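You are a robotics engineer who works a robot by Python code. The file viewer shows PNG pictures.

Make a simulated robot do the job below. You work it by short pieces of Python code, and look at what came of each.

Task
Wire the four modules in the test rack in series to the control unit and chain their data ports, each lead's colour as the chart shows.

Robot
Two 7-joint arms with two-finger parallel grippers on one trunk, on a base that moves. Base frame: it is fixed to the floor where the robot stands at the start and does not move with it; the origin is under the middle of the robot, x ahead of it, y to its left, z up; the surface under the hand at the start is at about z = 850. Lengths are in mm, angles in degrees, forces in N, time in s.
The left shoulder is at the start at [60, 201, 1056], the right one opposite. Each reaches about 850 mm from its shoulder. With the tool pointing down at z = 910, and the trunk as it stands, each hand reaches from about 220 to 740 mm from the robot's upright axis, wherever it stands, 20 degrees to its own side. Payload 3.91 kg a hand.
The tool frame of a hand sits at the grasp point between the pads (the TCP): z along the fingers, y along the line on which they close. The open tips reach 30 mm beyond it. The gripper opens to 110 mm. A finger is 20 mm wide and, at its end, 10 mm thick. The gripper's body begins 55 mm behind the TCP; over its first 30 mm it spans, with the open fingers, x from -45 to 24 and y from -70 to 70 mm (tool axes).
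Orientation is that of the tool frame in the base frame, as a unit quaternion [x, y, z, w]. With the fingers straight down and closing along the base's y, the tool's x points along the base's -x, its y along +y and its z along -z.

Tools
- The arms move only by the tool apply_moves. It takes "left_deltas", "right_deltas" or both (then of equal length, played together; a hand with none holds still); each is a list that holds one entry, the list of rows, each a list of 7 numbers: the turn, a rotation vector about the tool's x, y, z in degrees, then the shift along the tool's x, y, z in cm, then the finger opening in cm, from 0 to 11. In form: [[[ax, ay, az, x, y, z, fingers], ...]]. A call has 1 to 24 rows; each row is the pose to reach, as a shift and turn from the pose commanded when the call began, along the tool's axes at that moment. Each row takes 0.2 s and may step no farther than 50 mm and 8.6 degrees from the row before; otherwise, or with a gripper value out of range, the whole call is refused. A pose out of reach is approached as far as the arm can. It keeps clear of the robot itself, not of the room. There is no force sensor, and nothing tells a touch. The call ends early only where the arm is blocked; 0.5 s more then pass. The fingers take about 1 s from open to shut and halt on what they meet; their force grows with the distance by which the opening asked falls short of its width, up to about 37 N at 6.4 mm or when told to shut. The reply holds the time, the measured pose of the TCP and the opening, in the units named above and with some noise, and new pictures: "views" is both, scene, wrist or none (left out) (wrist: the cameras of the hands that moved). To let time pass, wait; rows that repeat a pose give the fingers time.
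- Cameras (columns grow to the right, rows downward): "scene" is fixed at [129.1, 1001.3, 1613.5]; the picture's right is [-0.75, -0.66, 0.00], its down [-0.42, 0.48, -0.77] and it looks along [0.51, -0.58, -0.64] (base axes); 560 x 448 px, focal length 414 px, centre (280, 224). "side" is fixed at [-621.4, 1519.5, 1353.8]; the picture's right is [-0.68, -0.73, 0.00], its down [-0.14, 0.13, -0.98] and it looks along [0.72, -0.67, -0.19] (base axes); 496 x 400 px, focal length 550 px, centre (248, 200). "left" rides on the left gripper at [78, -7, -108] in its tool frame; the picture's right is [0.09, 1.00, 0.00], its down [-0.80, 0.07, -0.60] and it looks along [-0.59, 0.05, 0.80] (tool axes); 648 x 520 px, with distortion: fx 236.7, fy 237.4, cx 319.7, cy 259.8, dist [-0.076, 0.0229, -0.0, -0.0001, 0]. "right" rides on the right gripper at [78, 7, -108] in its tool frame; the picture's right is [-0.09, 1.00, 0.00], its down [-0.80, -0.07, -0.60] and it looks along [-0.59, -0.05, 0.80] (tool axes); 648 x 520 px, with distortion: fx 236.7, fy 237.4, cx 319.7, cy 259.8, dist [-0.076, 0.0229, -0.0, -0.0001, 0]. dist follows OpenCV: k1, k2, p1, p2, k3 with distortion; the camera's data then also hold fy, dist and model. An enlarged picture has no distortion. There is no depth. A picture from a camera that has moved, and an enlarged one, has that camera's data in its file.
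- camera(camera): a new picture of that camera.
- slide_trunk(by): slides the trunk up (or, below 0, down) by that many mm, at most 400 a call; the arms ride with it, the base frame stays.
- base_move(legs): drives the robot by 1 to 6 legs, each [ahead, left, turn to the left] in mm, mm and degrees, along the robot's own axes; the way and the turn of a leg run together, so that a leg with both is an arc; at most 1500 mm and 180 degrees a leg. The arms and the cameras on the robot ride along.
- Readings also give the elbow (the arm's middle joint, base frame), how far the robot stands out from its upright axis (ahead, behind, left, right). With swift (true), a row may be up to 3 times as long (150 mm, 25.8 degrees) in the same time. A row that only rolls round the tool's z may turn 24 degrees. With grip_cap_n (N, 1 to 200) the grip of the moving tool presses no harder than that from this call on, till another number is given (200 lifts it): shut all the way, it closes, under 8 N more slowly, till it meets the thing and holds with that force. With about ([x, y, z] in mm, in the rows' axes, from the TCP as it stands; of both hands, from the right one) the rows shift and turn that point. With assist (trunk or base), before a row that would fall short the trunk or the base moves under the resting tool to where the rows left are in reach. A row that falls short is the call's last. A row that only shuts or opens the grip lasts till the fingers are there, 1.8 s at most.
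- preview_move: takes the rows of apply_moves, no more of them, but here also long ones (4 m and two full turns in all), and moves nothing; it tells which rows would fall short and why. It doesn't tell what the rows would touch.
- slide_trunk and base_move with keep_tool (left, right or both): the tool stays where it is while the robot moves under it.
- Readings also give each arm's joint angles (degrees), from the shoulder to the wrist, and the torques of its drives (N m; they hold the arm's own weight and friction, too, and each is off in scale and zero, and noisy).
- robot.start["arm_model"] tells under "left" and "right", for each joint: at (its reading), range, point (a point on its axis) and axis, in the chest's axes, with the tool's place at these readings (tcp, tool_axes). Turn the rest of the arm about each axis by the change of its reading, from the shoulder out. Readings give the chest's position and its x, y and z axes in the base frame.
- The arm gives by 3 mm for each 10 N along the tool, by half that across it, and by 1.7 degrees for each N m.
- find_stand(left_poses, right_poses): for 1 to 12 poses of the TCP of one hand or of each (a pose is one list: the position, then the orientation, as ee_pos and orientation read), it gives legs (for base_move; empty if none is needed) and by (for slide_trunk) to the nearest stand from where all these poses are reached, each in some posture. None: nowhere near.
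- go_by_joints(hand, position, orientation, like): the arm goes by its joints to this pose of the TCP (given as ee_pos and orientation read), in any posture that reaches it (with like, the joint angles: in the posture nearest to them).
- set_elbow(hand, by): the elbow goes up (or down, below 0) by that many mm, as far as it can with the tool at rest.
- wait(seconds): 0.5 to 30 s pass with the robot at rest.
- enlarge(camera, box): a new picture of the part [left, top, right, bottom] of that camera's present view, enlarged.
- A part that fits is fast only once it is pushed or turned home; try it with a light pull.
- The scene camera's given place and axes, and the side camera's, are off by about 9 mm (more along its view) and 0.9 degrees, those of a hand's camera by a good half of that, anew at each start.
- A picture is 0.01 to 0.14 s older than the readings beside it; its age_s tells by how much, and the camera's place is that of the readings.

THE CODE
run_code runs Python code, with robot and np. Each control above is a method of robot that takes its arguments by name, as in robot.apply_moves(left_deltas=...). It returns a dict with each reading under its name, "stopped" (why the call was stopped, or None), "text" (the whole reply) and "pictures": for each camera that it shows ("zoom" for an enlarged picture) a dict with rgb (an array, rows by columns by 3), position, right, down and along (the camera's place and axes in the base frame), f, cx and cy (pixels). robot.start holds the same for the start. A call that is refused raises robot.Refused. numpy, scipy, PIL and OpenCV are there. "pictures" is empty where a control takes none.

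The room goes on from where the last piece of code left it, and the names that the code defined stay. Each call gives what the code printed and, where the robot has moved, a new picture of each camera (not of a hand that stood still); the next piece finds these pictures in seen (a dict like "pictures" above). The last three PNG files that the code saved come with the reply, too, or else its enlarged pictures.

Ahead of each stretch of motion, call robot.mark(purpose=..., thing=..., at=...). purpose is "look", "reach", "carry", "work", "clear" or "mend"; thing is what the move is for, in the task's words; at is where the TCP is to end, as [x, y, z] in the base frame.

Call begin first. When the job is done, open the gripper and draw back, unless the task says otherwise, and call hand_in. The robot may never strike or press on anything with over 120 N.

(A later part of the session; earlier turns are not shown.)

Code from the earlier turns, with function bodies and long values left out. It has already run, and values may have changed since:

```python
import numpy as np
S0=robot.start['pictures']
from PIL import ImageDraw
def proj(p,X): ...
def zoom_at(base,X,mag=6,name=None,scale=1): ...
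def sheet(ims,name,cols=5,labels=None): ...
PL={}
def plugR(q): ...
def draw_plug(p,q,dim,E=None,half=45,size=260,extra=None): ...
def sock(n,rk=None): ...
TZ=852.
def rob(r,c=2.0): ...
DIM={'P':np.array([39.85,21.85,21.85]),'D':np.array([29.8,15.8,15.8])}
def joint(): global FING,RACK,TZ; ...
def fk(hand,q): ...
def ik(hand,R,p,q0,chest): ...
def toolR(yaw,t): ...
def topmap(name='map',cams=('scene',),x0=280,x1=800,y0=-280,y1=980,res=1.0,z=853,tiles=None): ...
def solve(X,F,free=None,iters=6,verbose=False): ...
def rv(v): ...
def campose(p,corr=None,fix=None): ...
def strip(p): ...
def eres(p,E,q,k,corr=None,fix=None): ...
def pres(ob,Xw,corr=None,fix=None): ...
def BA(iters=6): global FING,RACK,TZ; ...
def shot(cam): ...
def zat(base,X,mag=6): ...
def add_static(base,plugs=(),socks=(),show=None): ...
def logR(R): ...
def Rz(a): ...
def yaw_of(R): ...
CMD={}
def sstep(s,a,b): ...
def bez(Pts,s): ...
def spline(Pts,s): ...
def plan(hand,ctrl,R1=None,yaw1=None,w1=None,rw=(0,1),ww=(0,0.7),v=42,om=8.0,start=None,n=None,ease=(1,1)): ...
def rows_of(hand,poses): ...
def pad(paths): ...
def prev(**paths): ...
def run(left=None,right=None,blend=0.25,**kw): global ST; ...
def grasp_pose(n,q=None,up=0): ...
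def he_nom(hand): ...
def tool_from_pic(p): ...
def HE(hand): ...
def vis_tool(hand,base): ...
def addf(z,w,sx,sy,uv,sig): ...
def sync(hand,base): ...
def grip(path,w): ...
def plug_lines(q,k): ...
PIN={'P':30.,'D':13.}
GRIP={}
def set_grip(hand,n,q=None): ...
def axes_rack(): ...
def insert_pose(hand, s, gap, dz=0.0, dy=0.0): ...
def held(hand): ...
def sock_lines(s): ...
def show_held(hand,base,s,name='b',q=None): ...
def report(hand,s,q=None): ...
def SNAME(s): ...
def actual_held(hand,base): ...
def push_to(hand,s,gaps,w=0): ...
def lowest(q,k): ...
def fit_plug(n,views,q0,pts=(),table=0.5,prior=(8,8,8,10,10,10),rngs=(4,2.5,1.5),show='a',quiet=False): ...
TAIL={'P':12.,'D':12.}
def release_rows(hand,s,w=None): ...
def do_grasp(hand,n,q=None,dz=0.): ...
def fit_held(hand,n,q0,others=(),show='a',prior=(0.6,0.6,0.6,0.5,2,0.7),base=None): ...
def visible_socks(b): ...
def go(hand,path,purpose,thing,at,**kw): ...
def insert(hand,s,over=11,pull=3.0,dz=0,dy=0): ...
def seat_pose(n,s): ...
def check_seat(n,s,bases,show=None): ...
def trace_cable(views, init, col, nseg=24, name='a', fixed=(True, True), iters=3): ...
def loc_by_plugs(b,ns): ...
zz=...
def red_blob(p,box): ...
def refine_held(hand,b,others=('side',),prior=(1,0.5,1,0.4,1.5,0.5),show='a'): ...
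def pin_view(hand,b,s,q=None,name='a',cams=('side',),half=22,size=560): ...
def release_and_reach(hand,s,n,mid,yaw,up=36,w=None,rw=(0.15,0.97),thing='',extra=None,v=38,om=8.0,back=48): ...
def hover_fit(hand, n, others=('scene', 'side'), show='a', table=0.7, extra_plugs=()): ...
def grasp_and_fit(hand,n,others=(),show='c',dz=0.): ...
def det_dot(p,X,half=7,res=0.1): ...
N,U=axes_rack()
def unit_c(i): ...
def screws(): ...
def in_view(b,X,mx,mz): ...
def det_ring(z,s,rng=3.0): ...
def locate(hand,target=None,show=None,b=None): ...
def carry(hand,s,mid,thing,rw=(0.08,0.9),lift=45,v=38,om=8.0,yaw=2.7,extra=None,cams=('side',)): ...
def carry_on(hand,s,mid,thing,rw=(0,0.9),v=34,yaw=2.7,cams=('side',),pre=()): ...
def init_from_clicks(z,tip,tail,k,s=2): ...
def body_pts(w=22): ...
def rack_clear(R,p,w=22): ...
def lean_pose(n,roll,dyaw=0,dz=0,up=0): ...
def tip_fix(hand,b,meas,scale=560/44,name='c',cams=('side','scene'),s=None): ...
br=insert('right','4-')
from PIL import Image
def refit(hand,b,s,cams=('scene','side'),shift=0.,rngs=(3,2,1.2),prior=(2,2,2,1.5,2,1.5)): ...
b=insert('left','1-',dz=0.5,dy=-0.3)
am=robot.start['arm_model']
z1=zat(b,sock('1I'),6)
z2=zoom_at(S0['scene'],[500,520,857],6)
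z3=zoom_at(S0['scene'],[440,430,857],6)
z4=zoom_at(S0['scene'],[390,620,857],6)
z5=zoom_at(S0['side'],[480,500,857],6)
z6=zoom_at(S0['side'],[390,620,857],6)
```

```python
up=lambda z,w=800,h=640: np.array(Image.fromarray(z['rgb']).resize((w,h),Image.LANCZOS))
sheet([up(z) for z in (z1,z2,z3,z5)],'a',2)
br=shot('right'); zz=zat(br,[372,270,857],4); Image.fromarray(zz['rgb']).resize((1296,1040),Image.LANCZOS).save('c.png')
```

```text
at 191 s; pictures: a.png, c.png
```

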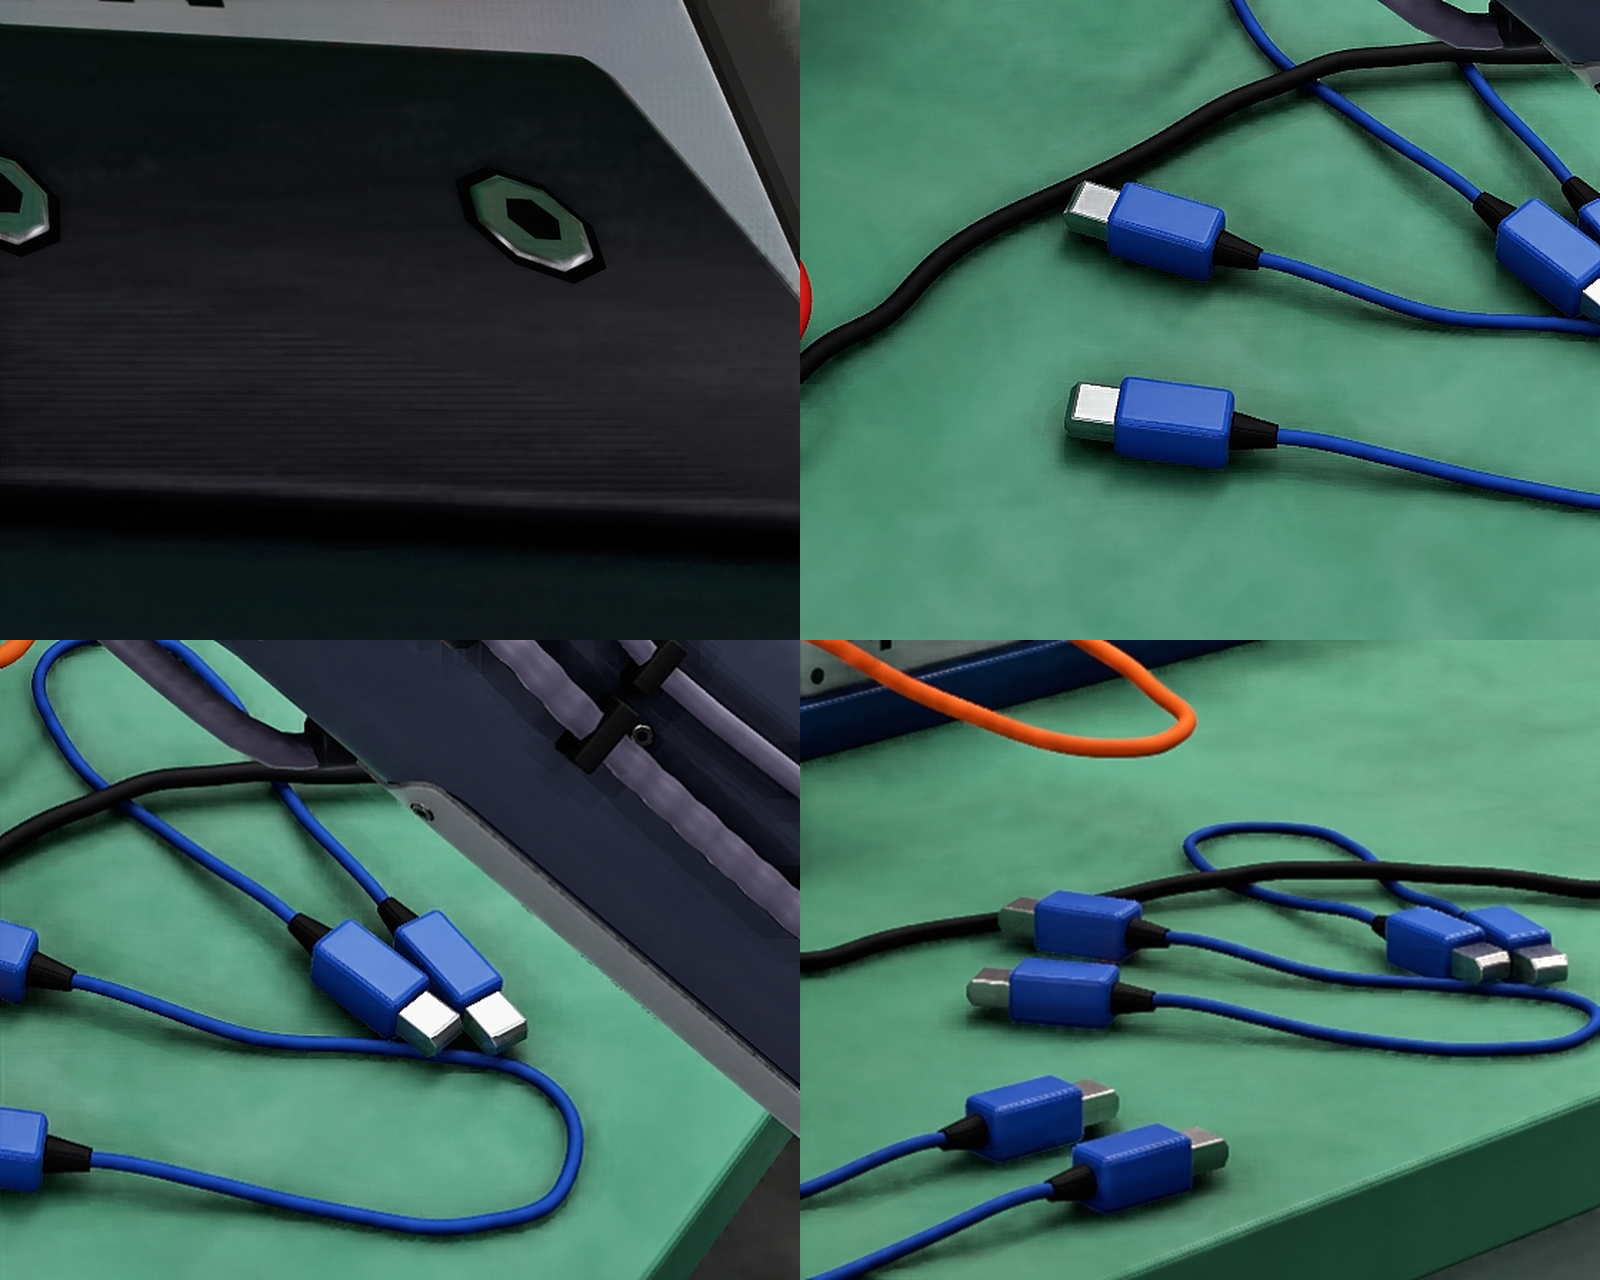

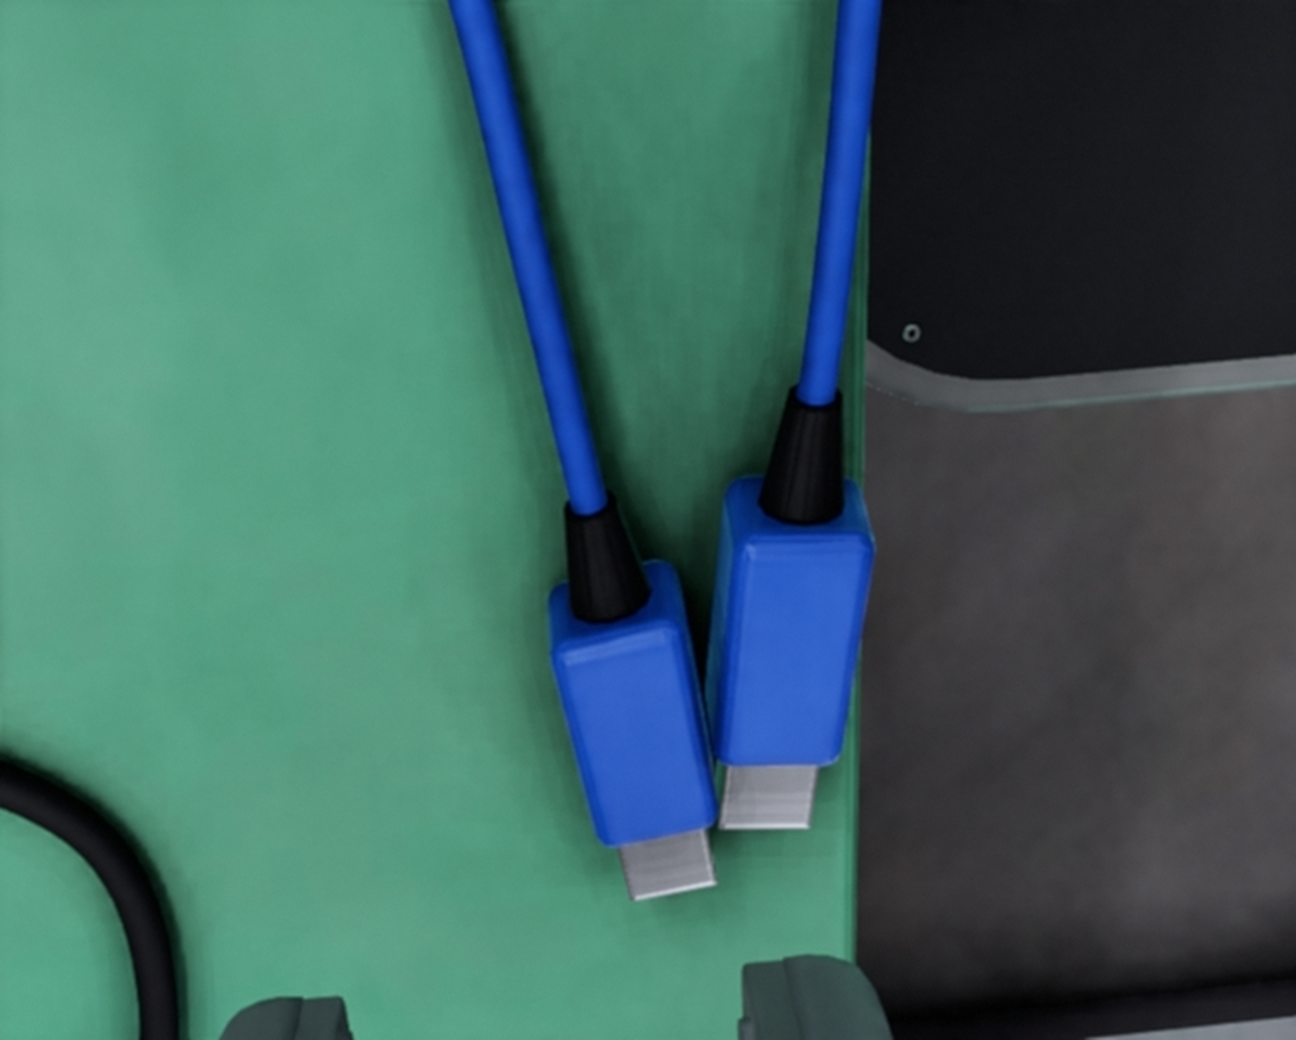

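```python
from scipy.spatial.transform import Rotation as Rot
import time
def skewN(v):
    S=np.zeros(v.shape[:-1]+(3,3)); S[...,0,1]=-v[...,2]; S[...,0,2]=v[...,1]; S[...,1,0]=v[...,2]; S[...,1,2]=-v[...,0]; S[...,2,0]=-v[...,1]; S[...,2,1]=v[...,0]; return S
class Lead:
    # chain from the held plug's tail to the free plug; side=+1: the free plug lies to the held plug's left
    def __init__(s,k,side,ell,W,L=300,n=20,mu=0.8,gj=0.8,rb=27):
        s.k=k; s.n=n; s.l=L/n; s.W=W; s.mu=mu; s.r=3 if k=='P' else 2
        sj=np.arange(n+1)*s.l; a=np.pi*rb; leg=(L-a)/2; ex=np.radians(5)
        hd=lambda t: np.clip((t-leg)/a,0,1)*(np.pi+2*ex)-ex*np.clip(t/leg,0,1)-ex*np.clip((t-leg-a)/leg,0,1)
        h=np.r_[0,hd(sj[:-1]+s.l/2),np.pi]; s.rest=Rot.from_rotvec(np.outer(-side*np.diff(h),[0,0,1])).as_matrix()
        s.K=np.tile(np.array([gj,1,1])*ell**3/s.l,(n+1,1)); s.K[[0,-1]]*=2
        d=np.array(DIM[k])/2; s.cx=TAIL[k]+d[0]
        s.pp=np.array([[s.cx+a_*d[0],b_*(d[1]-1),c_*(d[2]-1)] for a_ in(-1,1) for b_ in(-1,1) for c_ in(-1,1)]+[[s.cx+d[0]+PIN[k]-3,b_*(0.1 if k=='P' else 3),0] for b_ in(-1,1)]+[[s.cx,0,0]])
        s.rad=np.r_[np.full(n,s.r),np.ones(8),3.5,3.5,0]; s.m=np.r_[np.full(n-1,s.l),s.l/2,np.zeros(10),W]
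        s.own=np.r_[np.arange(n),np.full(11,n)]; s.mask=(np.arange(n+1)[None,:]<=s.own[:,None]).astype(float)
        s.th=np.zeros((n+1,3)); s.obs=[]; s.edge=False
    def setbase(s,q):
        R=plugR(q); s.x0=q[:3]-R[:,0]*(DIM[s.k][0]/2+TAIL[s.k]); s.R0=R@np.diag([-1,-1,1.])
    def fk(s,th):
        D=s.rest@Rot.from_rotvec(th).as_matrix(); Rs=np.empty((s.n+1,3,3)); R=s.R0
        for i in range(s.n+1): R=R@D[i]; Rs[i]=R
        X=s.x0+np.r_[np.zeros((1,3)),np.cumsum(Rs[:-1,:,0]*s.l,0)]
        return Rs,X,np.r_[X[1:],X[-1]+s.pp@Rs[-1].T]
    def gap(s,P):
        g=P[:,2]-s.rad-TZ; nrm=np.tile([0,0,1.],(len(P),1)); return g,nrm
    def relax(s,Pprev,Nprev,it=14,visc=0.02,pull=None):
        kc=s.W*0.6
        def en(th,Nn):
            Rs,X,P=s.fk(th); g,_=s.gap(P); d=P-Pprev
            return 0.5*(s.K*th*th).sum()+s.m@P[:,2]+0.5*kc*(np.minimum(g,0)**2).sum()+s.mu*Nn@np.sqrt((d[:,:2]**2).sum(1)+0.02)+0.5*visc*(d*d).sum()+(0.5*pull[1]*((P-pull[0])**2).sum() if pull else 0),Rs,X,P,g
        Nn=Nprev.copy()
        for i in range(it):
            E,Rs,X,P,g=en(s.th,Nn); d=P-Pprev; sl=np.sqrt((d[:,:2]**2).sum(1)+0.02); cw=s.mu*Nn/sl
            F=visc*d; F[:,:2]+=cw[:,None]*d[:,:2]; F[:,2]+=s.m+kc*np.minimum(g,0); Wd=np.column_stack([cw+visc,cw+visc,visc+kc*(g<0.05)])
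            if pull: F+=pull[1]*(P-pull[0]); Wd+=pull[1]
            J=(-skewN(P[:,None,:]-X[None,:,:])@Rs[None])*s.mask[:,:,None,None]; J=J.transpose(0,2,1,3).reshape(len(P)*3,-1)
            gr=J.T@F.ravel()+(s.K*s.th).ravel(); H=(J.T*Wd.ravel())@J+np.diag(s.K.ravel()*1.1)
            dx=-np.linalg.solve(H,gr).reshape(-1,3); a=1.0; Rt=Rot.from_rotvec(s.th)
            for _ in range(8):
                t2=(Rt*Rot.from_rotvec(a*dx)).as_rotvec(); E2,_,_,P2,g2=en(t2,Nn)
                if E2<=E: s.th=t2; break
                a*=0.4
            if i%3==2: Nn=0.5*Nn+0.5*np.minimum(kc*np.maximum(-g2,0),s.W*1.5)
        Rs,X,P=s.fk(s.th); s.P=P; s.N=Nn; s.X=X; s.Re=Rs[-1]
    def start(s,q,q2=None,C=None):
        s.setbase(q); s.th[:]=0; P=s.fk(s.th)[2]; s.N=np.zeros(len(P)); s.P=P; s.q=q.copy()
        if q2 is not None:
            R2=plugR(q2); T=P.copy(); T[s.n:]=q2[:3]+(s.pp-[s.cx,0,0])@R2.T
            if C is not None:
                C=np.array(C,float); al=np.r_[0,np.cumsum(np.linalg.norm(np.diff(C,axis=0),axis=1))]; T[:s.n]=np.column_stack([np.interp(np.linspace(0,al[-1],s.n+1)[1:],al,C[:,i]) for i in range(3)])
            s.relax(P,s.N*0,it=30,visc=0,pull=(T,60))
        for _ in range(4): s.relax(s.P,s.N,visc=3)
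    def free(s):
        R=s.Re; y,p,r=Rot.from_matrix(R).as_euler('ZYX',degrees=True); return np.r_[s.P[-1],y,p,r]
    def move(s,qs,step=5):
        out=[]
        for q in qs:
            m=int(max(1,np.ceil(max(np.linalg.norm(q[:3]-s.q[:3])/step,np.abs(q[3:]-s.q[3:]).max()/2.5)))); q0=s.q
            for t in np.arange(1,m+1)/m: s.setbase(q0+(q-q0)*t); s.relax(s.P,s.N,it=9)
            s.q=q.copy(); out.append((q.copy(),s.X.copy(),s.free()))
        return out
def path_q(path,g):
    out=[]
    for w in path:
        R=w['R']@g['R']; y,p,r=Rot.from_matrix(R).as_euler('ZYX',degrees=True); y+=360*round((w['yaw']-y)/360); out.append(np.r_[w['p']+w['R']@g['t'],y,p,r])
    return out
def nominal(n,q=None):
    q=PL[n] if q is None else q; R,p=grasp_pose(n,q); q_=q.copy(); q_[5]=0
    return dict(R=R,p=p,w=0,yaw=q[3]),dict(n=n,R=R.T@plugR(q_),t=R.T@(q[:3]-p))
t=time.time()
qb=np.array([463.7,697.9,860.3,-102.5,0,0]); c0,g=nominal('O3b',qb)
p1=plan('left',[c0['p']+[2,8,60],[488,735,1080],[505,715,1240],[565,605,1285],[680,525,1262]],toolR(2.7,36),2.7,rw=(0.25,0.97),v=36,om=7.5,start=c0)
p2=plan('left',[[722,497,1218],[700,468,1150],[660,428,1062],[640,398,985],[657,391,940],[683,392,938],[716,394,936]],toolR(2.7,22),2.7,rw=(0.15,0.85),v=30,start=p1[-1])
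for ell,W in ((105,350),(105,700)):
    S=Lead('P',+1,ell,W,L=320); S.start(qb); print('start',S.free().round(1))
    o1=S.move(path_q(p1,g)+[path_q(p1,g)[-1]]*5); print('hang',S.free().round(1),'seen 612 546.6 956')
    o2=S.move(path_q(p2,g)); print('laid',S.free().round(1),'seen 666.7 496.7 862 46.8 0 -8.7',time.time()-t)
```

```text
start [ 503.1  689.3  859.7 -102.5   -1.    -0.1]
hang [618.8 538.4 925.9  62.3  84.2 -78.5] seen 612 546.6 956
laid [621.7 486.4 859.7  59.3  -0.4  -1.3] seen 666.7 496.7 862 46.8 0 -8.7 6.694469690322876
start [ 503.1  689.3  859.8 -102.5   -0.6   -0. ]
hang [623.7 528.2 909.   80.7  88.7 -85.3] seen 612 546.6 956
laid [606.6 485.9 859.8  56.5  -0.2 -88.1] seen 666.7 496.7 862 46.8 0 -8.7 13.12368369102478
at 191 s; pictures: none, as the robot has not moved
```

```python
for ell,W,mu,L in ((105,250,1.0,300),(105,400,1.0,300),(130,500,1.0,300)):
    S=Lead('P',+1,ell,W,L=L,mu=mu); S.start(qb)
    o1=S.move(path_q(p1,g)+[path_q(p1,g)[-1]]*5); print(ell,W,'hang',S.free().round(1),'seen 612 546.6 956')
    o2=S.move(path_q(p2,g)); print('   laid',S.free().round(1),'seen 666.7 496.7 862 46.8 0 -8.7')
s_=800/560
def meas(n,z,tip,tail,others,s=s_,show=None):
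    q0=init_from_clicks(z,tip,tail,'D',s=s); q=fit_plug(n,[z]+[zoom_at(S0[c],q0[:3],6) for c in others],q0,prior=(3,3,3,6,5,5),rngs=(2,1.5,1),show=show); PL[n]=q; return q
meas('B1a',z2,(270,207),(460,262),['side']); meas('B1b',z2,(268,410),(478,437),['side'])
meas('B2b',z3,(445,400),(297,280),['side']); meas('B2a',z3,(512,398),(385,265),[])
meas('B4a',z4,(270,146),(155,246),['side'],s=1); meas('B4b',z4,(374,238),(258,345),['side'],s=1)
meas('B3a',zz,(675,885),(588,500),[],s=2); meas('B3b',zz,(765,820),(818,395),[],s=2)
sheet([draw_plug(z,PL[n],DIM['D'],[],half=40,size=400) for n,z in (('B1a',z2),('B1b',z2),('B2b',z3),('B2a',z3),('B4a',z4),('B4b',z4),('B3a',zz),('B3b',zz))],'a',4)
```

```text
105 250 hang [623.  545.9 959.2  46.   78.6 -71.3] seen 612 546.6 956
   laid [632.1 484.8 859.7  58.4  -0.4  -2.3] seen 666.7 496.7 862 46.8 0 -8.7
105 400 hang [620.  537.  943.6  59.6  84.1 -78.4] seen 612 546.6 956
   laid [626.  475.2 859.8  53.8  -0.1  -1.4] seen 666.7 496.7 862 46.8 0 -8.7
130 500 hang [616.8 542.3 969.4  36.   78.6 -65.6] seen 612 546.6 956
   laid [628.3 473.3 860.   62.2   1.6  -3.3] seen 666.7 496.7 862 46.8 0 -8.7
length 55.0
B1a [526.73 503.25 857.53  19.73   1.18   1.45] sd [0.27 0.22 0.23 1.74 1.32 2.01] low -0.1 [(60, 0.05), (54, 0.1)]
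length 54.9
B1b [484.51 550.11 857.37  32.21  -0.58  -0.06] sd [0.21 0.21 0.21 1.41 1.1  1.97] low -0.0 [(66, 0.04), (54, 0.06)]
length 54.3
B2b [442.12 441.44 857.82 171.34  -2.42  -0.46] sd [0.33 0.46 0.52 2.12 2.48 2.67] low -0.0 [(46, 0.12), (25, 0.16)]
length 53.9
B2a [428.27 425.25 857.33 162.04  -0.06  -0.6 ] sd [0.51 0.83 0.96 2.29 3.32 4.55] low -0.0 [(32, 0.03)]
length 54.7
B4a [413.53 627.23 857.21 -94.75   0.16  -0.64] sd [0.17 0.23 0.19 1.16 1.08 1.54] low -0.2 [(60, 0.04), (58, 0.08)]
length 55.0
B4b [365.67 631.5  857.29 -94.88   0.21  -0.14] sd [0.16 0.23 0.2  1.08 1.16 1.49] low -0.0 [(60, 0.02), (57, 0.09)]
length 55.5
B3a [373.89 291.3  857.65  98.16   1.38   0.72] sd [0.11 0.55 0.93 0.66 3.76 1.26] low 0.0 [(55, 0.08)]
length 54.8
B3b [355.97 281.77 857.67  84.75   1.28  -1.49] sd [0.15 0.51 0.85 0.92 3.27 1.2 ] low -0.0 [(54, 0.04)]
at 191 s; pictures: a.png
```

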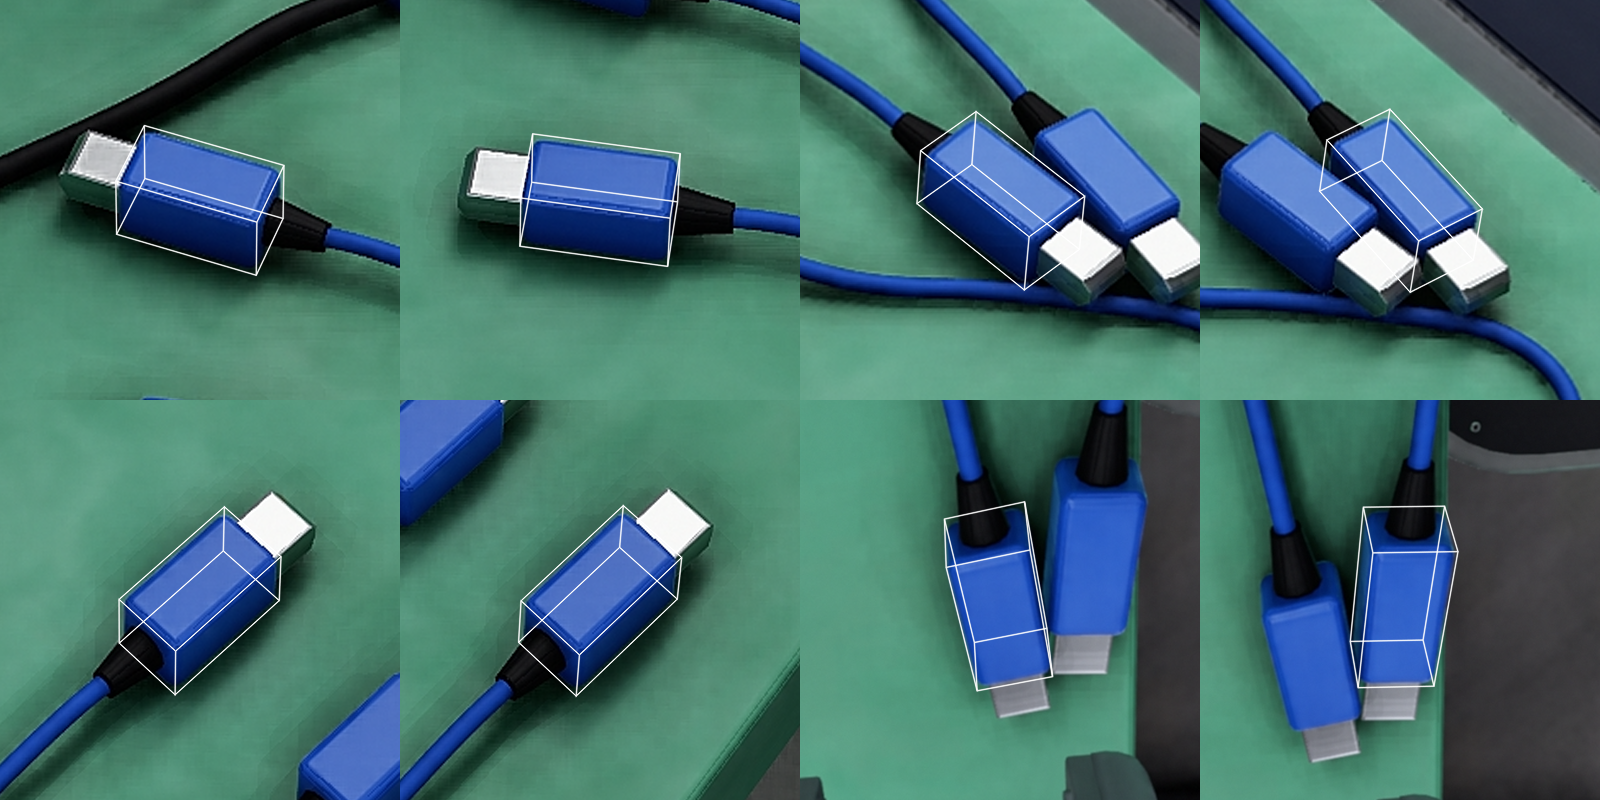

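```python
OBS={'K':[(690,772),(650,745),(605,685),(575,610),(568,540),(550,470),(535,420),(490,375),(455,320),(470,260),(540,140),(590,20),(660,-60),(720,-86)],
 'R':[(690,674),(620,668),(575,640),(572,615),(600,595),(694,584)],'O3':[(698,484),(620,478),(585,445),(585,420),(620,400),(702,394)],'O2':[(707,294),(660,280),(615,215),(630,180),(680,190),(711,204)],'O1':[(716,104),(630,95),(598,60),(630,25),(720,14)]}
def plot_sim(runs,name='a',y0=-80,y1=860,cols=2,sc=0.85):
    ims=[]
    for lab,outs in runs:
        W_,H_=int((y1-y0)*sc),int(480*sc); im=Image.new('RGB',(W_,H_),(235,240,235)); d=ImageDraw.Draw(im); T=lambda p:((y1-p[1])*sc,(790-p[0])*sc)
        for y in range(-100,900,100): d.line([T((790,y)),T((300,y))],fill=(215,215,215)); d.text((T((322,y))[0]+2,T((322,y))[1]),str(y),fill='black')
        for x in range(400,800,100): d.line([T((x,y0)),T((x,y1))],fill=(215,215,215)); d.text((2,T((x,0))[1]),str(x),fill='black')
        d.line([T((322,800)),T((362,-80))],fill='gray',width=2); d.line([T(sock('C-')),T(sock('4-'))],fill='gray',width=3)
        for k_,v in OBS.items(): d.line([T(p) for p in v],fill={'K':'black','R':'red'}.get(k_,'orange'),width=3)
        for o,col in zip(outs,[(0,0,255),(0,150,0),(200,0,200),(0,170,200)]):
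            d.line([T(f[:2]) for q,X,f in o],fill=col,width=1); d.line([T(q[:2]) for q,X,f in o],fill=(120,120,120),width=1)
            q,X,f=o[-1]; d.line([T(p) for p in X],fill=col,width=2)
            for qq in (q,f):
                R=plugR(qq); d.line([T(qq[:3]-R[:,0]*15),T(qq[:3]+R[:,0]*15)],fill=col,width=int(15*sc)); d.line([T(qq[:3]),T(qq[:3]+R[:,0]*28)],fill=col,width=4)
        d.text((30,4),lab,fill='black'); ims.append(np.array(im))
    sheet(ims,name,cols)
def sock_q(s,gap,yaw=2.7): return np.r_[sock(s)-N*(15+gap),yaw,0,0]
def qpath(q0,ctrl,q1,rw=(0.08,0.9),pitch=0):
    c=dict(R=plugR(q0)@toolR(0,16),p=q0[:3],w=0,yaw=q0[3]); pth=plan('left',list(ctrl)+[q1[:3]],plugR(q1)@toolR(0,16),q1[3],rw=rw,start=c,v=30)
    return path_q(pth,dict(R=toolR(0,16).T,t=np.zeros(3)))
PARS=[(62,450),(80,400),(100,300)]
def trial(lab,n,n2,side,legs,pars=None,q0=None,q2=None,C=None):
    outs=[]; q0=(PL[n] if q0 is None else q0).copy(); q0[4:]=0; q2=(PL[n2] if q2 is None else q2).copy()
    for ell,W in pars or PARS:
        S=Lead('D',side,ell,W,L=LB,mu=0.9); S.start(q0,q2,C); o=[]
        for leg in legs: o+=S.move(qpath(S.q,*leg),step=6)
        outs.append(o); print(lab,ell,W,o[-1][2].round(0),'max roll on way',round(max(abs(f[5]) for q,X,f in o)))
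    return lab,outs
LB=300
def to_sock(s,mid,rw=(0.08,0.9)): return [(list(mid)+[sock_q(s,50)[:3]+[0,0,2]],sock_q(s,21),rw),([],sock_q(s,0))]
runs=[trial('B1b->1O','B1b','B1a',-1,to_sock('1O',[PL['B1b'][:3]+[0,0,45],[570,540,965]])),
      trial('B1a->2I','B1a','B1b',+1,to_sock('2I',[PL['B1a'][:3]+[0,0,45],[590,430,965]])),
      trial('B1a->1I','B1a','B1b',+1,to_sock('1I',[PL['B1a'][:3]+[0,0,45],[600,540,965]])),
      trial('B1b->CD','B1b','B1a',-1,to_sock('CD',[PL['B1b'][:3]+[0,0,45],[570,640,965]]))]
plot_sim(runs)
```

```text
B1b->1O 62 450 [ 519.  473.  857. -113.   -1.    1.] max roll on way 2
B1b->1O 80 400 [553. 495. 857. 137.   0.  90.] max roll on way 91
B1b->1O 100 300 [572. 489. 860. 144.  14.  88.] max roll on way 88
B1a->2I 62 450 [515. 546. 857. 106.  -0.  -1.] max roll on way 1
B1a->2I 80 400 [503. 559. 857. 130.   1.  -3.] max roll on way 3
B1a->2I 100 300 [523. 536. 858. 130.   4. -87.] max roll on way 87
B1a->1I 62 450 [494. 574. 857. 129.  -1.  -1.] max roll on way 2
B1a->1I 80 400 [479. 574. 857. 155.  -0.  -3.] max roll on way 3
B1a->1I 100 300 [510. 579. 857. 162.   0. -89.] max roll on way 89
B1b->CD 62 450 [538. 508. 857. -92.  -1.   1.] max roll on way 1
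B1b->CD 80 400 [ 537.  490.  857. -109.    0.    2.] max roll on way 2
B1b->CD 100 300 [ 543.  505.  857. -118.    3.   87.] max roll on way 87
at 191 s; pictures: a.png
```

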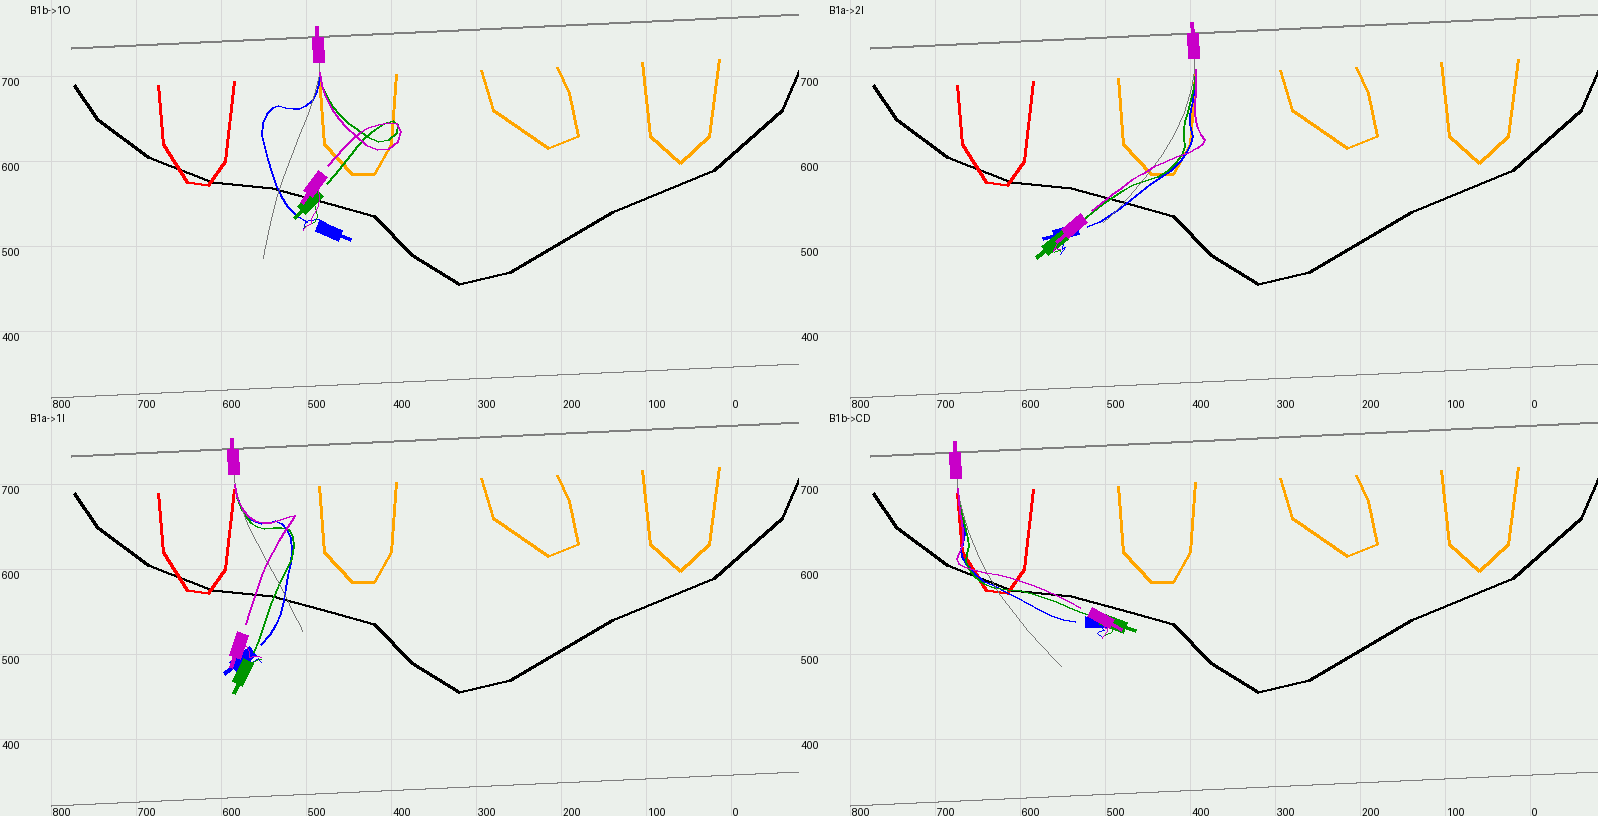

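```python
C1=[(461,535,857),(420,510,852),(385,490,852),(368,465,852),(380,438,852),(405,436,852),(440,462,852),(501,494,857)]
runs=[]
for lab,q1,mid in (('B1b to 520,680,y50',np.array([520,680,890,50,0,0.]),[[492,570,885]]),('B1b to 545,680,y25',np.array([545,680,900,25,0,0.]),[[492,570,888]]),('B1b to 480,680,y50',np.array([480,680,885,50,0,0.]),[[486,570,882]]),('B1b to 600,640,y10',np.array([600,650,940,10,0,0.]),[[500,570,895]])):
    runs.append(trial(lab,'B1b','B1a',-1,[(mid,q1)],C=C1))
plot_sim(runs)
```

```text
B1b to 520,680,y50 62 450 [541. 527. 857.  26.  -1.   0.] max roll on way 0
B1b to 520,680,y50 80 400 [541. 517. 857.   2.  -1.   0.] max roll on way 0
B1b to 520,680,y50 100 300 [533. 496. 857. -23.  -1.   1.] max roll on way 1
B1b to 545,680,y25 62 450 [539. 535. 857.  18.  -1.   0.] max roll on way 0
B1b to 545,680,y25 80 400 [536. 514. 857. -16.  -1.   0.] max roll on way 0
B1b to 545,680,y25 100 300 [532. 494. 857. -37.  -1.   1.] max roll on way 1
B1b to 480,680,y50 62 450 [534. 538. 857.  26.  -1.   0.] max roll on way 0
B1b to 480,680,y50 80 400 [530. 501. 857.  -2.  -1.  -0.] max roll on way 0
B1b to 480,680,y50 100 300 [531. 498. 857. -15.  -1.   1.] max roll on way 1
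B1b to 600,640,y10 62 450 [534. 504. 857.  -5.  -1.   0.] max roll on way 0
B1b to 600,640,y10 80 400 [538. 504. 857. -39.  -1.   1.] max roll on way 1
B1b to 600,640,y10 100 300 [537. 492. 858. -56.  -0.  14.] max roll on way 14
at 191 s; pictures: a.png
```

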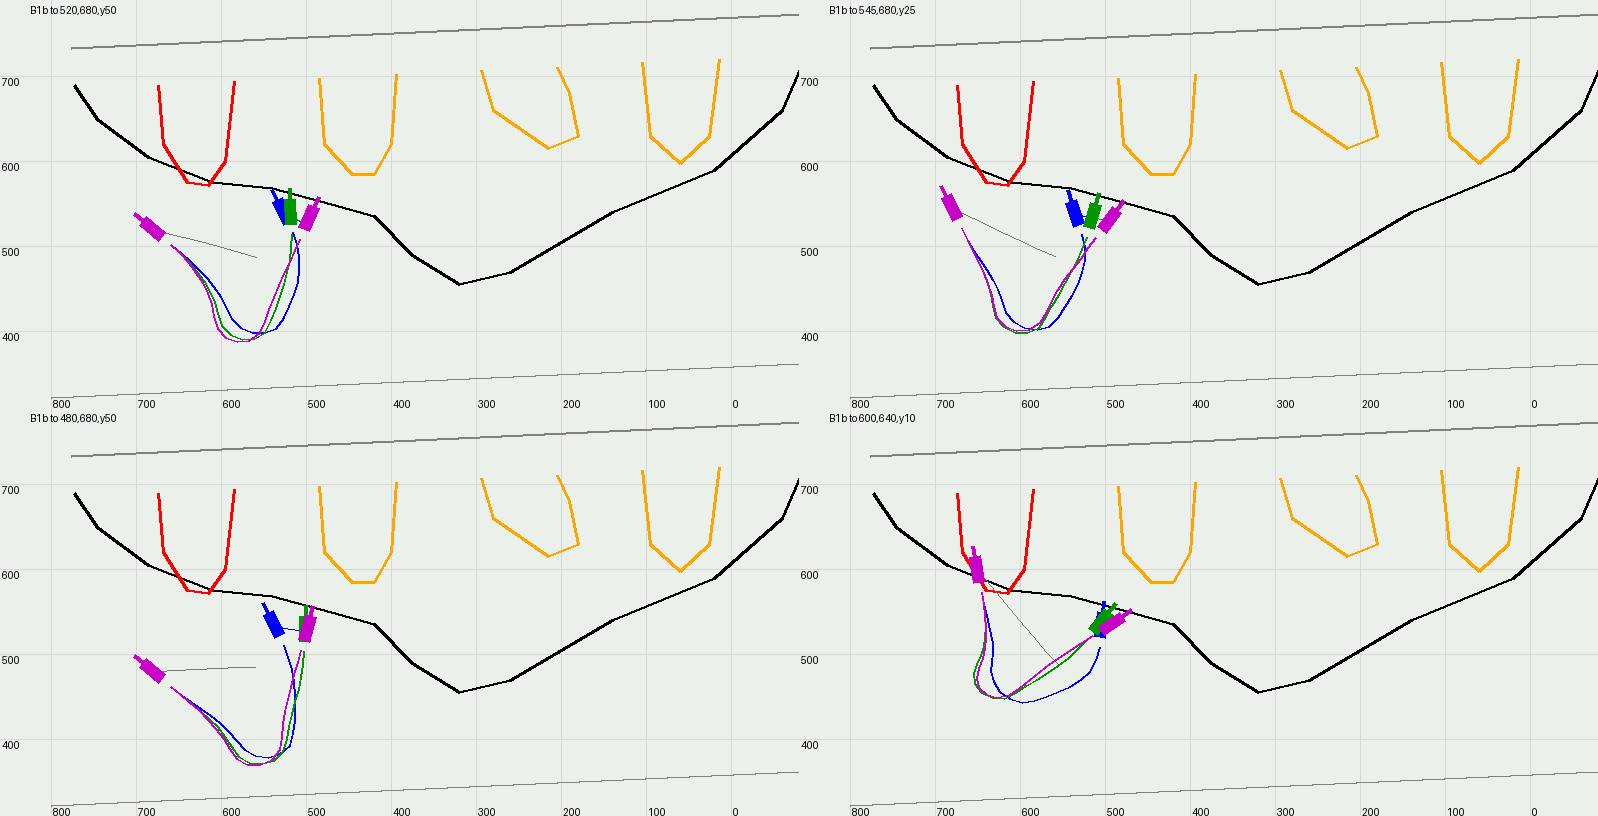

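```python
release_and_reach('left','1-','B1b',[[600,515,992]],PL['B1b'][3],thing='blue lead for module 1 OUT to module 2 IN')
for n_,s_ in (('O3a','1-'),('O3b','2+')): PL[n_]=check_seat(n_,s_,[S0['scene'],S0['side']])
b=hover_fit('left','B1b')
```

```text
{'left': 12} every row is in reach
t=194.1 left rows=12 pos=[475.4 542.9 917.5] err=[ 0.5  -1.16 -1.45] rot err=[ 0.15 -0.14  0.09] w=32.7 q=[  3.  23.  13. 125. -64.  40.  92.] chest z=1053.8
1- offset from seated (N,U,z) [0.42 0.09 0.32] angles [ 0.5  -0.06  0.13] inliers 121
2+ offset from seated (N,U,z) [-0.01  0.21 -0.01] angles [-0.31  0.08 -0.36] inliers 115
B1b [484.48 550.11 857.31  32.32  -0.54   0.53] sd [0.23 0.23 0.19 1.49 1.05 1.73] low -0.1 [(46, 0.05), (58, 0.07)]
sync left [ 0.08 -1.94 -0.61] [ 0.05 -0.08  0.03]
B1b [484.43 550.16 857.36  31.76  -0.3    0.39] sd [0.22 0.22 0.18 0.5  0.82 0.81] low -0.0 hand edges 56 0.03
at 194 s; pictures: scene, left, side, a.png
```

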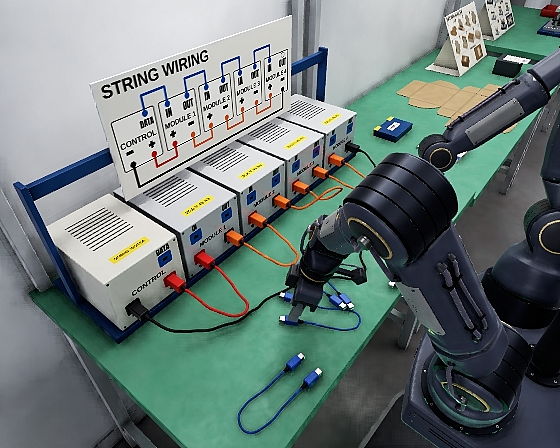

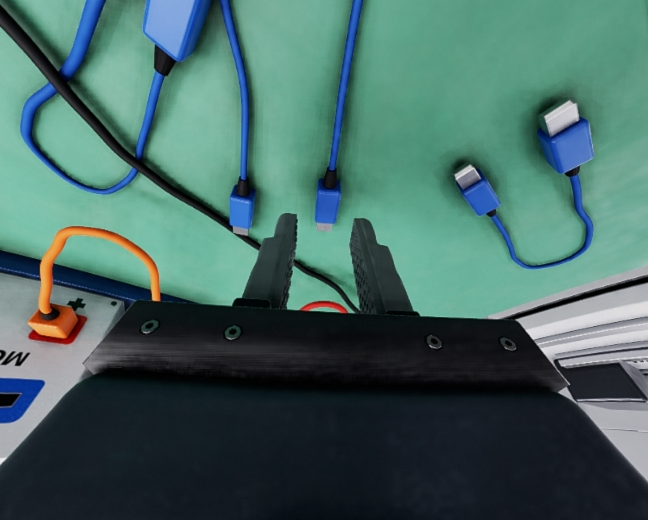

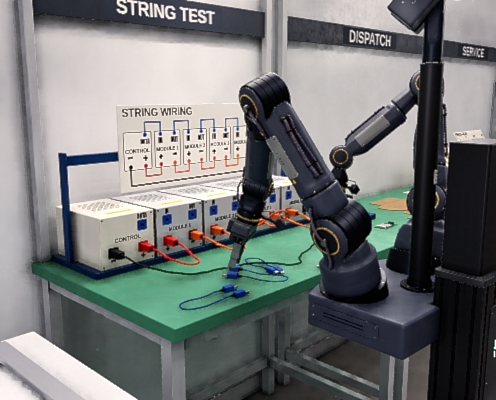

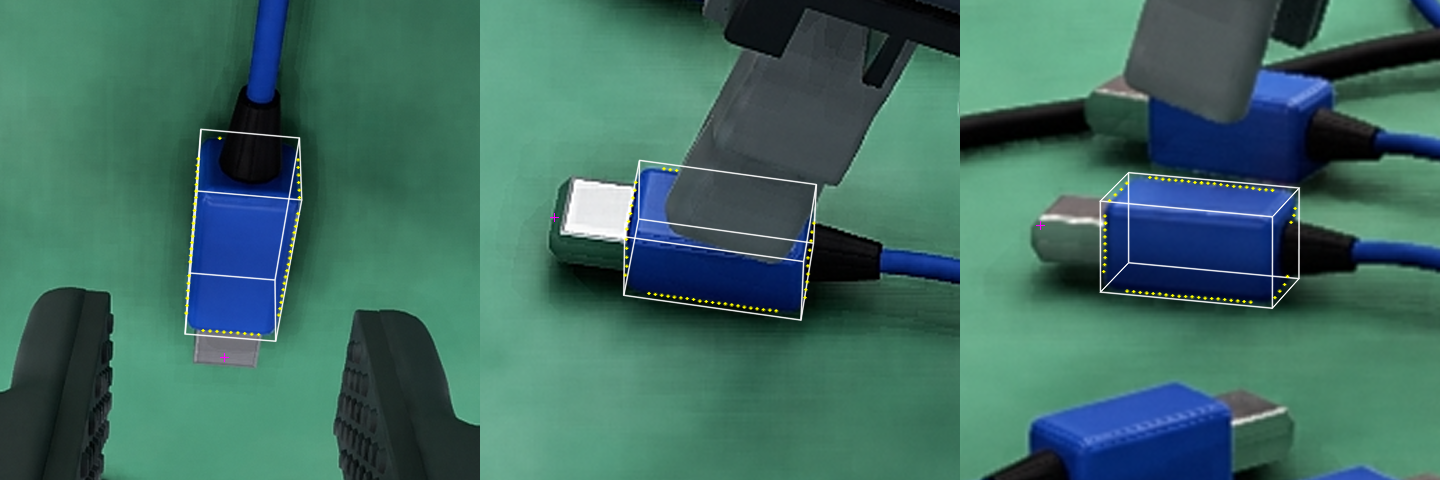

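```python
za=zat(b,PL['B4b'][:3]+plugR(PL['B4b'])[:,0]*20,6); zb=zoom_at(S0['scene'],sock('1I'),6); zc=zoom_at(S0['side'],sock('1I'),6)
crop=lambda z,X,h: np.array(Image.fromarray(z['rgb']).crop([int(v) for v in (*(proj(z,X)-h),*(proj(z,X)+h))]).resize((560,560),Image.LANCZOS))
sheet([up(za,700,560),crop(zb,sock('1I'),70),crop(zc,sock('1I'),60)],'b',3)
b=grasp_and_fit('left','B1b',others=('scene','side'))
```

```text
t=196.2 left rows=7 pos=[475.6 546.  882.2] err=[ 0.72  1.75 -0.8 ] rot err=[ 0.03 -0.07  0.13] w=14.9 q=[  3.  28.   9. 126. -72.  36.  98.] chest z=1053.8
B1b [484.36 550.3  856.45  32.05  -0.21   0.25] sd [0.15 0.12 0.2  0.4  0.56 0.6 ] low -0.9 [(51, 0.16), (21, 0.15), (27, 0.23)]
grip [-3.35  0.15 28.63] [0.25 0.09 0.29]
at 196 s; pictures: scene, left, side, c.png
```

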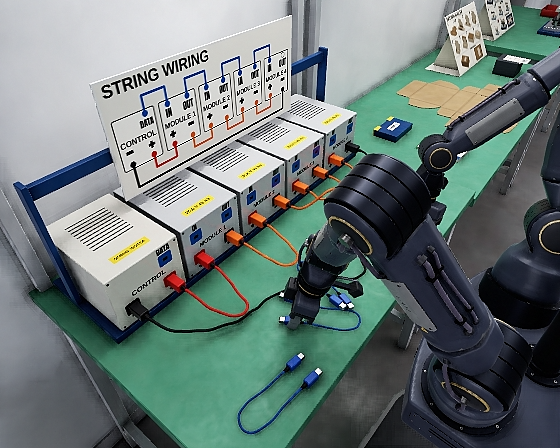

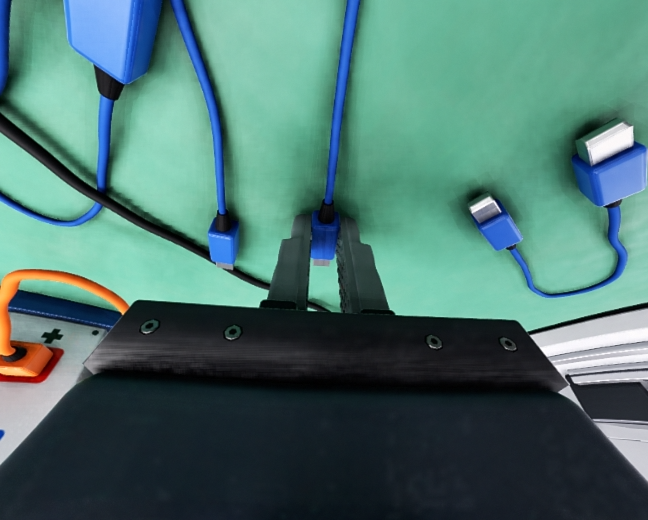

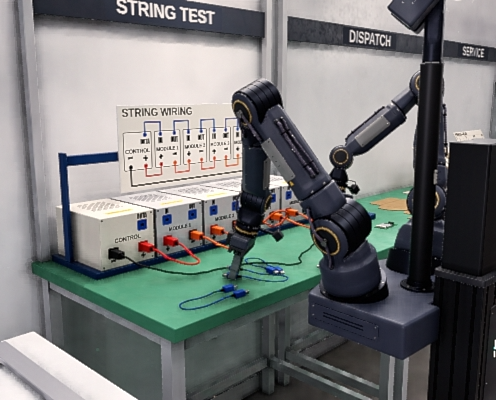

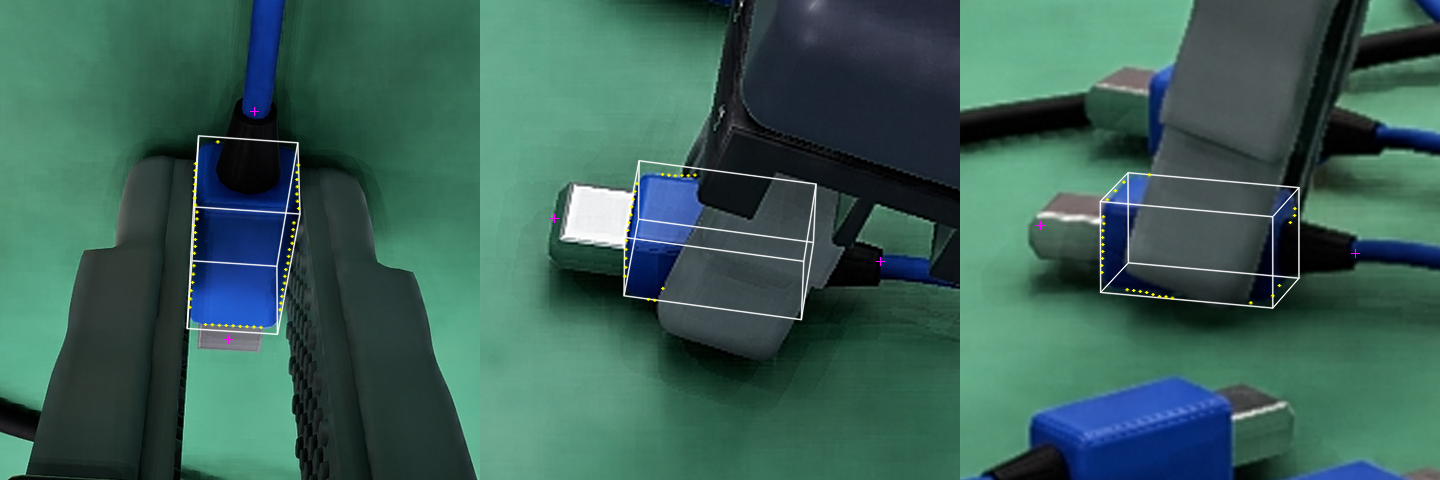

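```python
def tcp_for(hand,q):
    g=GRIP[hand]; R=plugR(np.array(q,float))@g['R'].T; return R,np.array(q[:3],float)-R@g['t']
def go2(L,Rr,purpose,thing,at,**kw):
    r=prev(left=L,right=Rr)
    if r['text'].count('every row')<1 or 'short' in r['text']: raise RuntimeError('out of reach')
    robot.mark(purpose=purpose,thing=thing,at=list(map(float,at))); return run(left=L,right=Rr,**kw)
Rl,pl=tcp_for('left',[575,672,915,22,0,0]); c=CMD['left']['p']
L=plan('left',[c+[8,12,30],[530,620,935],pl],Rl,22,v=26,rw=(0.2,0.9))
qp=np.array([536,503,857.3,-18,0,0]); Rg,pg=grasp_pose('B1a',qp,up=52)
Rr=plan('right',[[440,340,985],[505,455,975],pg],Rg,-18,32,rw=(0,0.92),v=34)
r=prev(left=L,right=Rr)
for a,b_ in zip(*pad({'left':L,'right':Rr}).values()): print(a['p'].round(),b_['p'].round(),np.linalg.norm((a['p']-b_['p'])[:2]).round())
```

```text
{'left': 16, 'right': 16} every row is in reach
[478. 549. 891.] [393. 276. 971.] 287.0
[487. 561. 904.] [405. 293. 973.] 280.0
[499. 578. 914.] [417. 311. 975.] 280.0
[512. 595. 922.] [427. 326. 976.] 282.0
[525. 613. 929.] [436. 341. 976.] 287.0
[538. 631. 934.] [444. 354. 976.] 292.0
[551. 649. 938.] [452. 368. 975.] 298.0
[561. 662. 941.] [460. 381. 974.] 298.0
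[565. 668. 942.] [468. 395. 973.] 290.0
[565. 668. 942.] [476. 409. 971.] 274.0
[565. 668. 942.] [484. 423. 968.] 257.0
[565. 668. 942.] [493. 439. 965.] 240.0
[565. 668. 942.] [502. 457. 960.] 220.0
[565. 668. 942.] [513. 479. 951.] 195.0
[565. 668. 942.] [522. 499. 941.] 174.0
[565. 668. 942.] [525. 506. 935.] 166.0
at 196 s; pictures: scene, side
```

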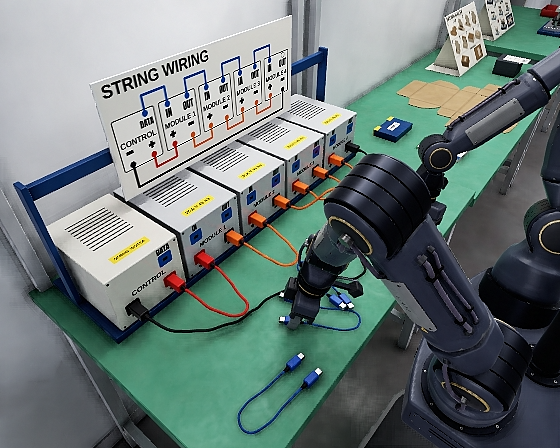

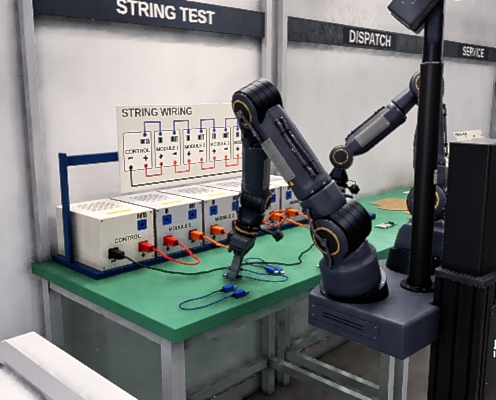

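View /tmp/b.png

```text
The path /tmp/b.png does not exist. Please provide a valid path.
```

```python
go2(L,Rr,'carry','blue lead for module 1 OUT to module 2 IN; the right hand comes to its other plug',pl)
br=shot('right'); za_=zat(br,[530,505,857],2.2); Image.fromarray(za_['rgb']).resize((1296,1040),Image.LANCZOS).save('a.png')
sheet([up(za,700,560),crop(zb,sock('1I'),70),crop(zc,sock('1I'),60)],'d',3)
zs=zoom_at(S0['side'],[520,580,880],4,'c',2)
```

```text
{'left': 16, 'right': 16} every row is in reach
t=200.0 left rows=16 pos=[562.8 671.  942.4] err=[-1.85  3.16  0.82] rot err=[ 0.17 -0.11  0.4 ] w=14.9 q=[ 26.  25.  18. 103. -47.  42.  42.] chest z=1052.8
t=200.0 right rows=16 pos=[524.1 507.7 934.4] err=[-1.34  1.27 -0.59] rot err=[ 0.06 -0.07  0.11] w=31.6 q=[-63.  65. -24.  73.  -7.  54.  70.] chest z=1052.8
at 200 s; pictures: scene, right, left, side, a.png, c.png
```

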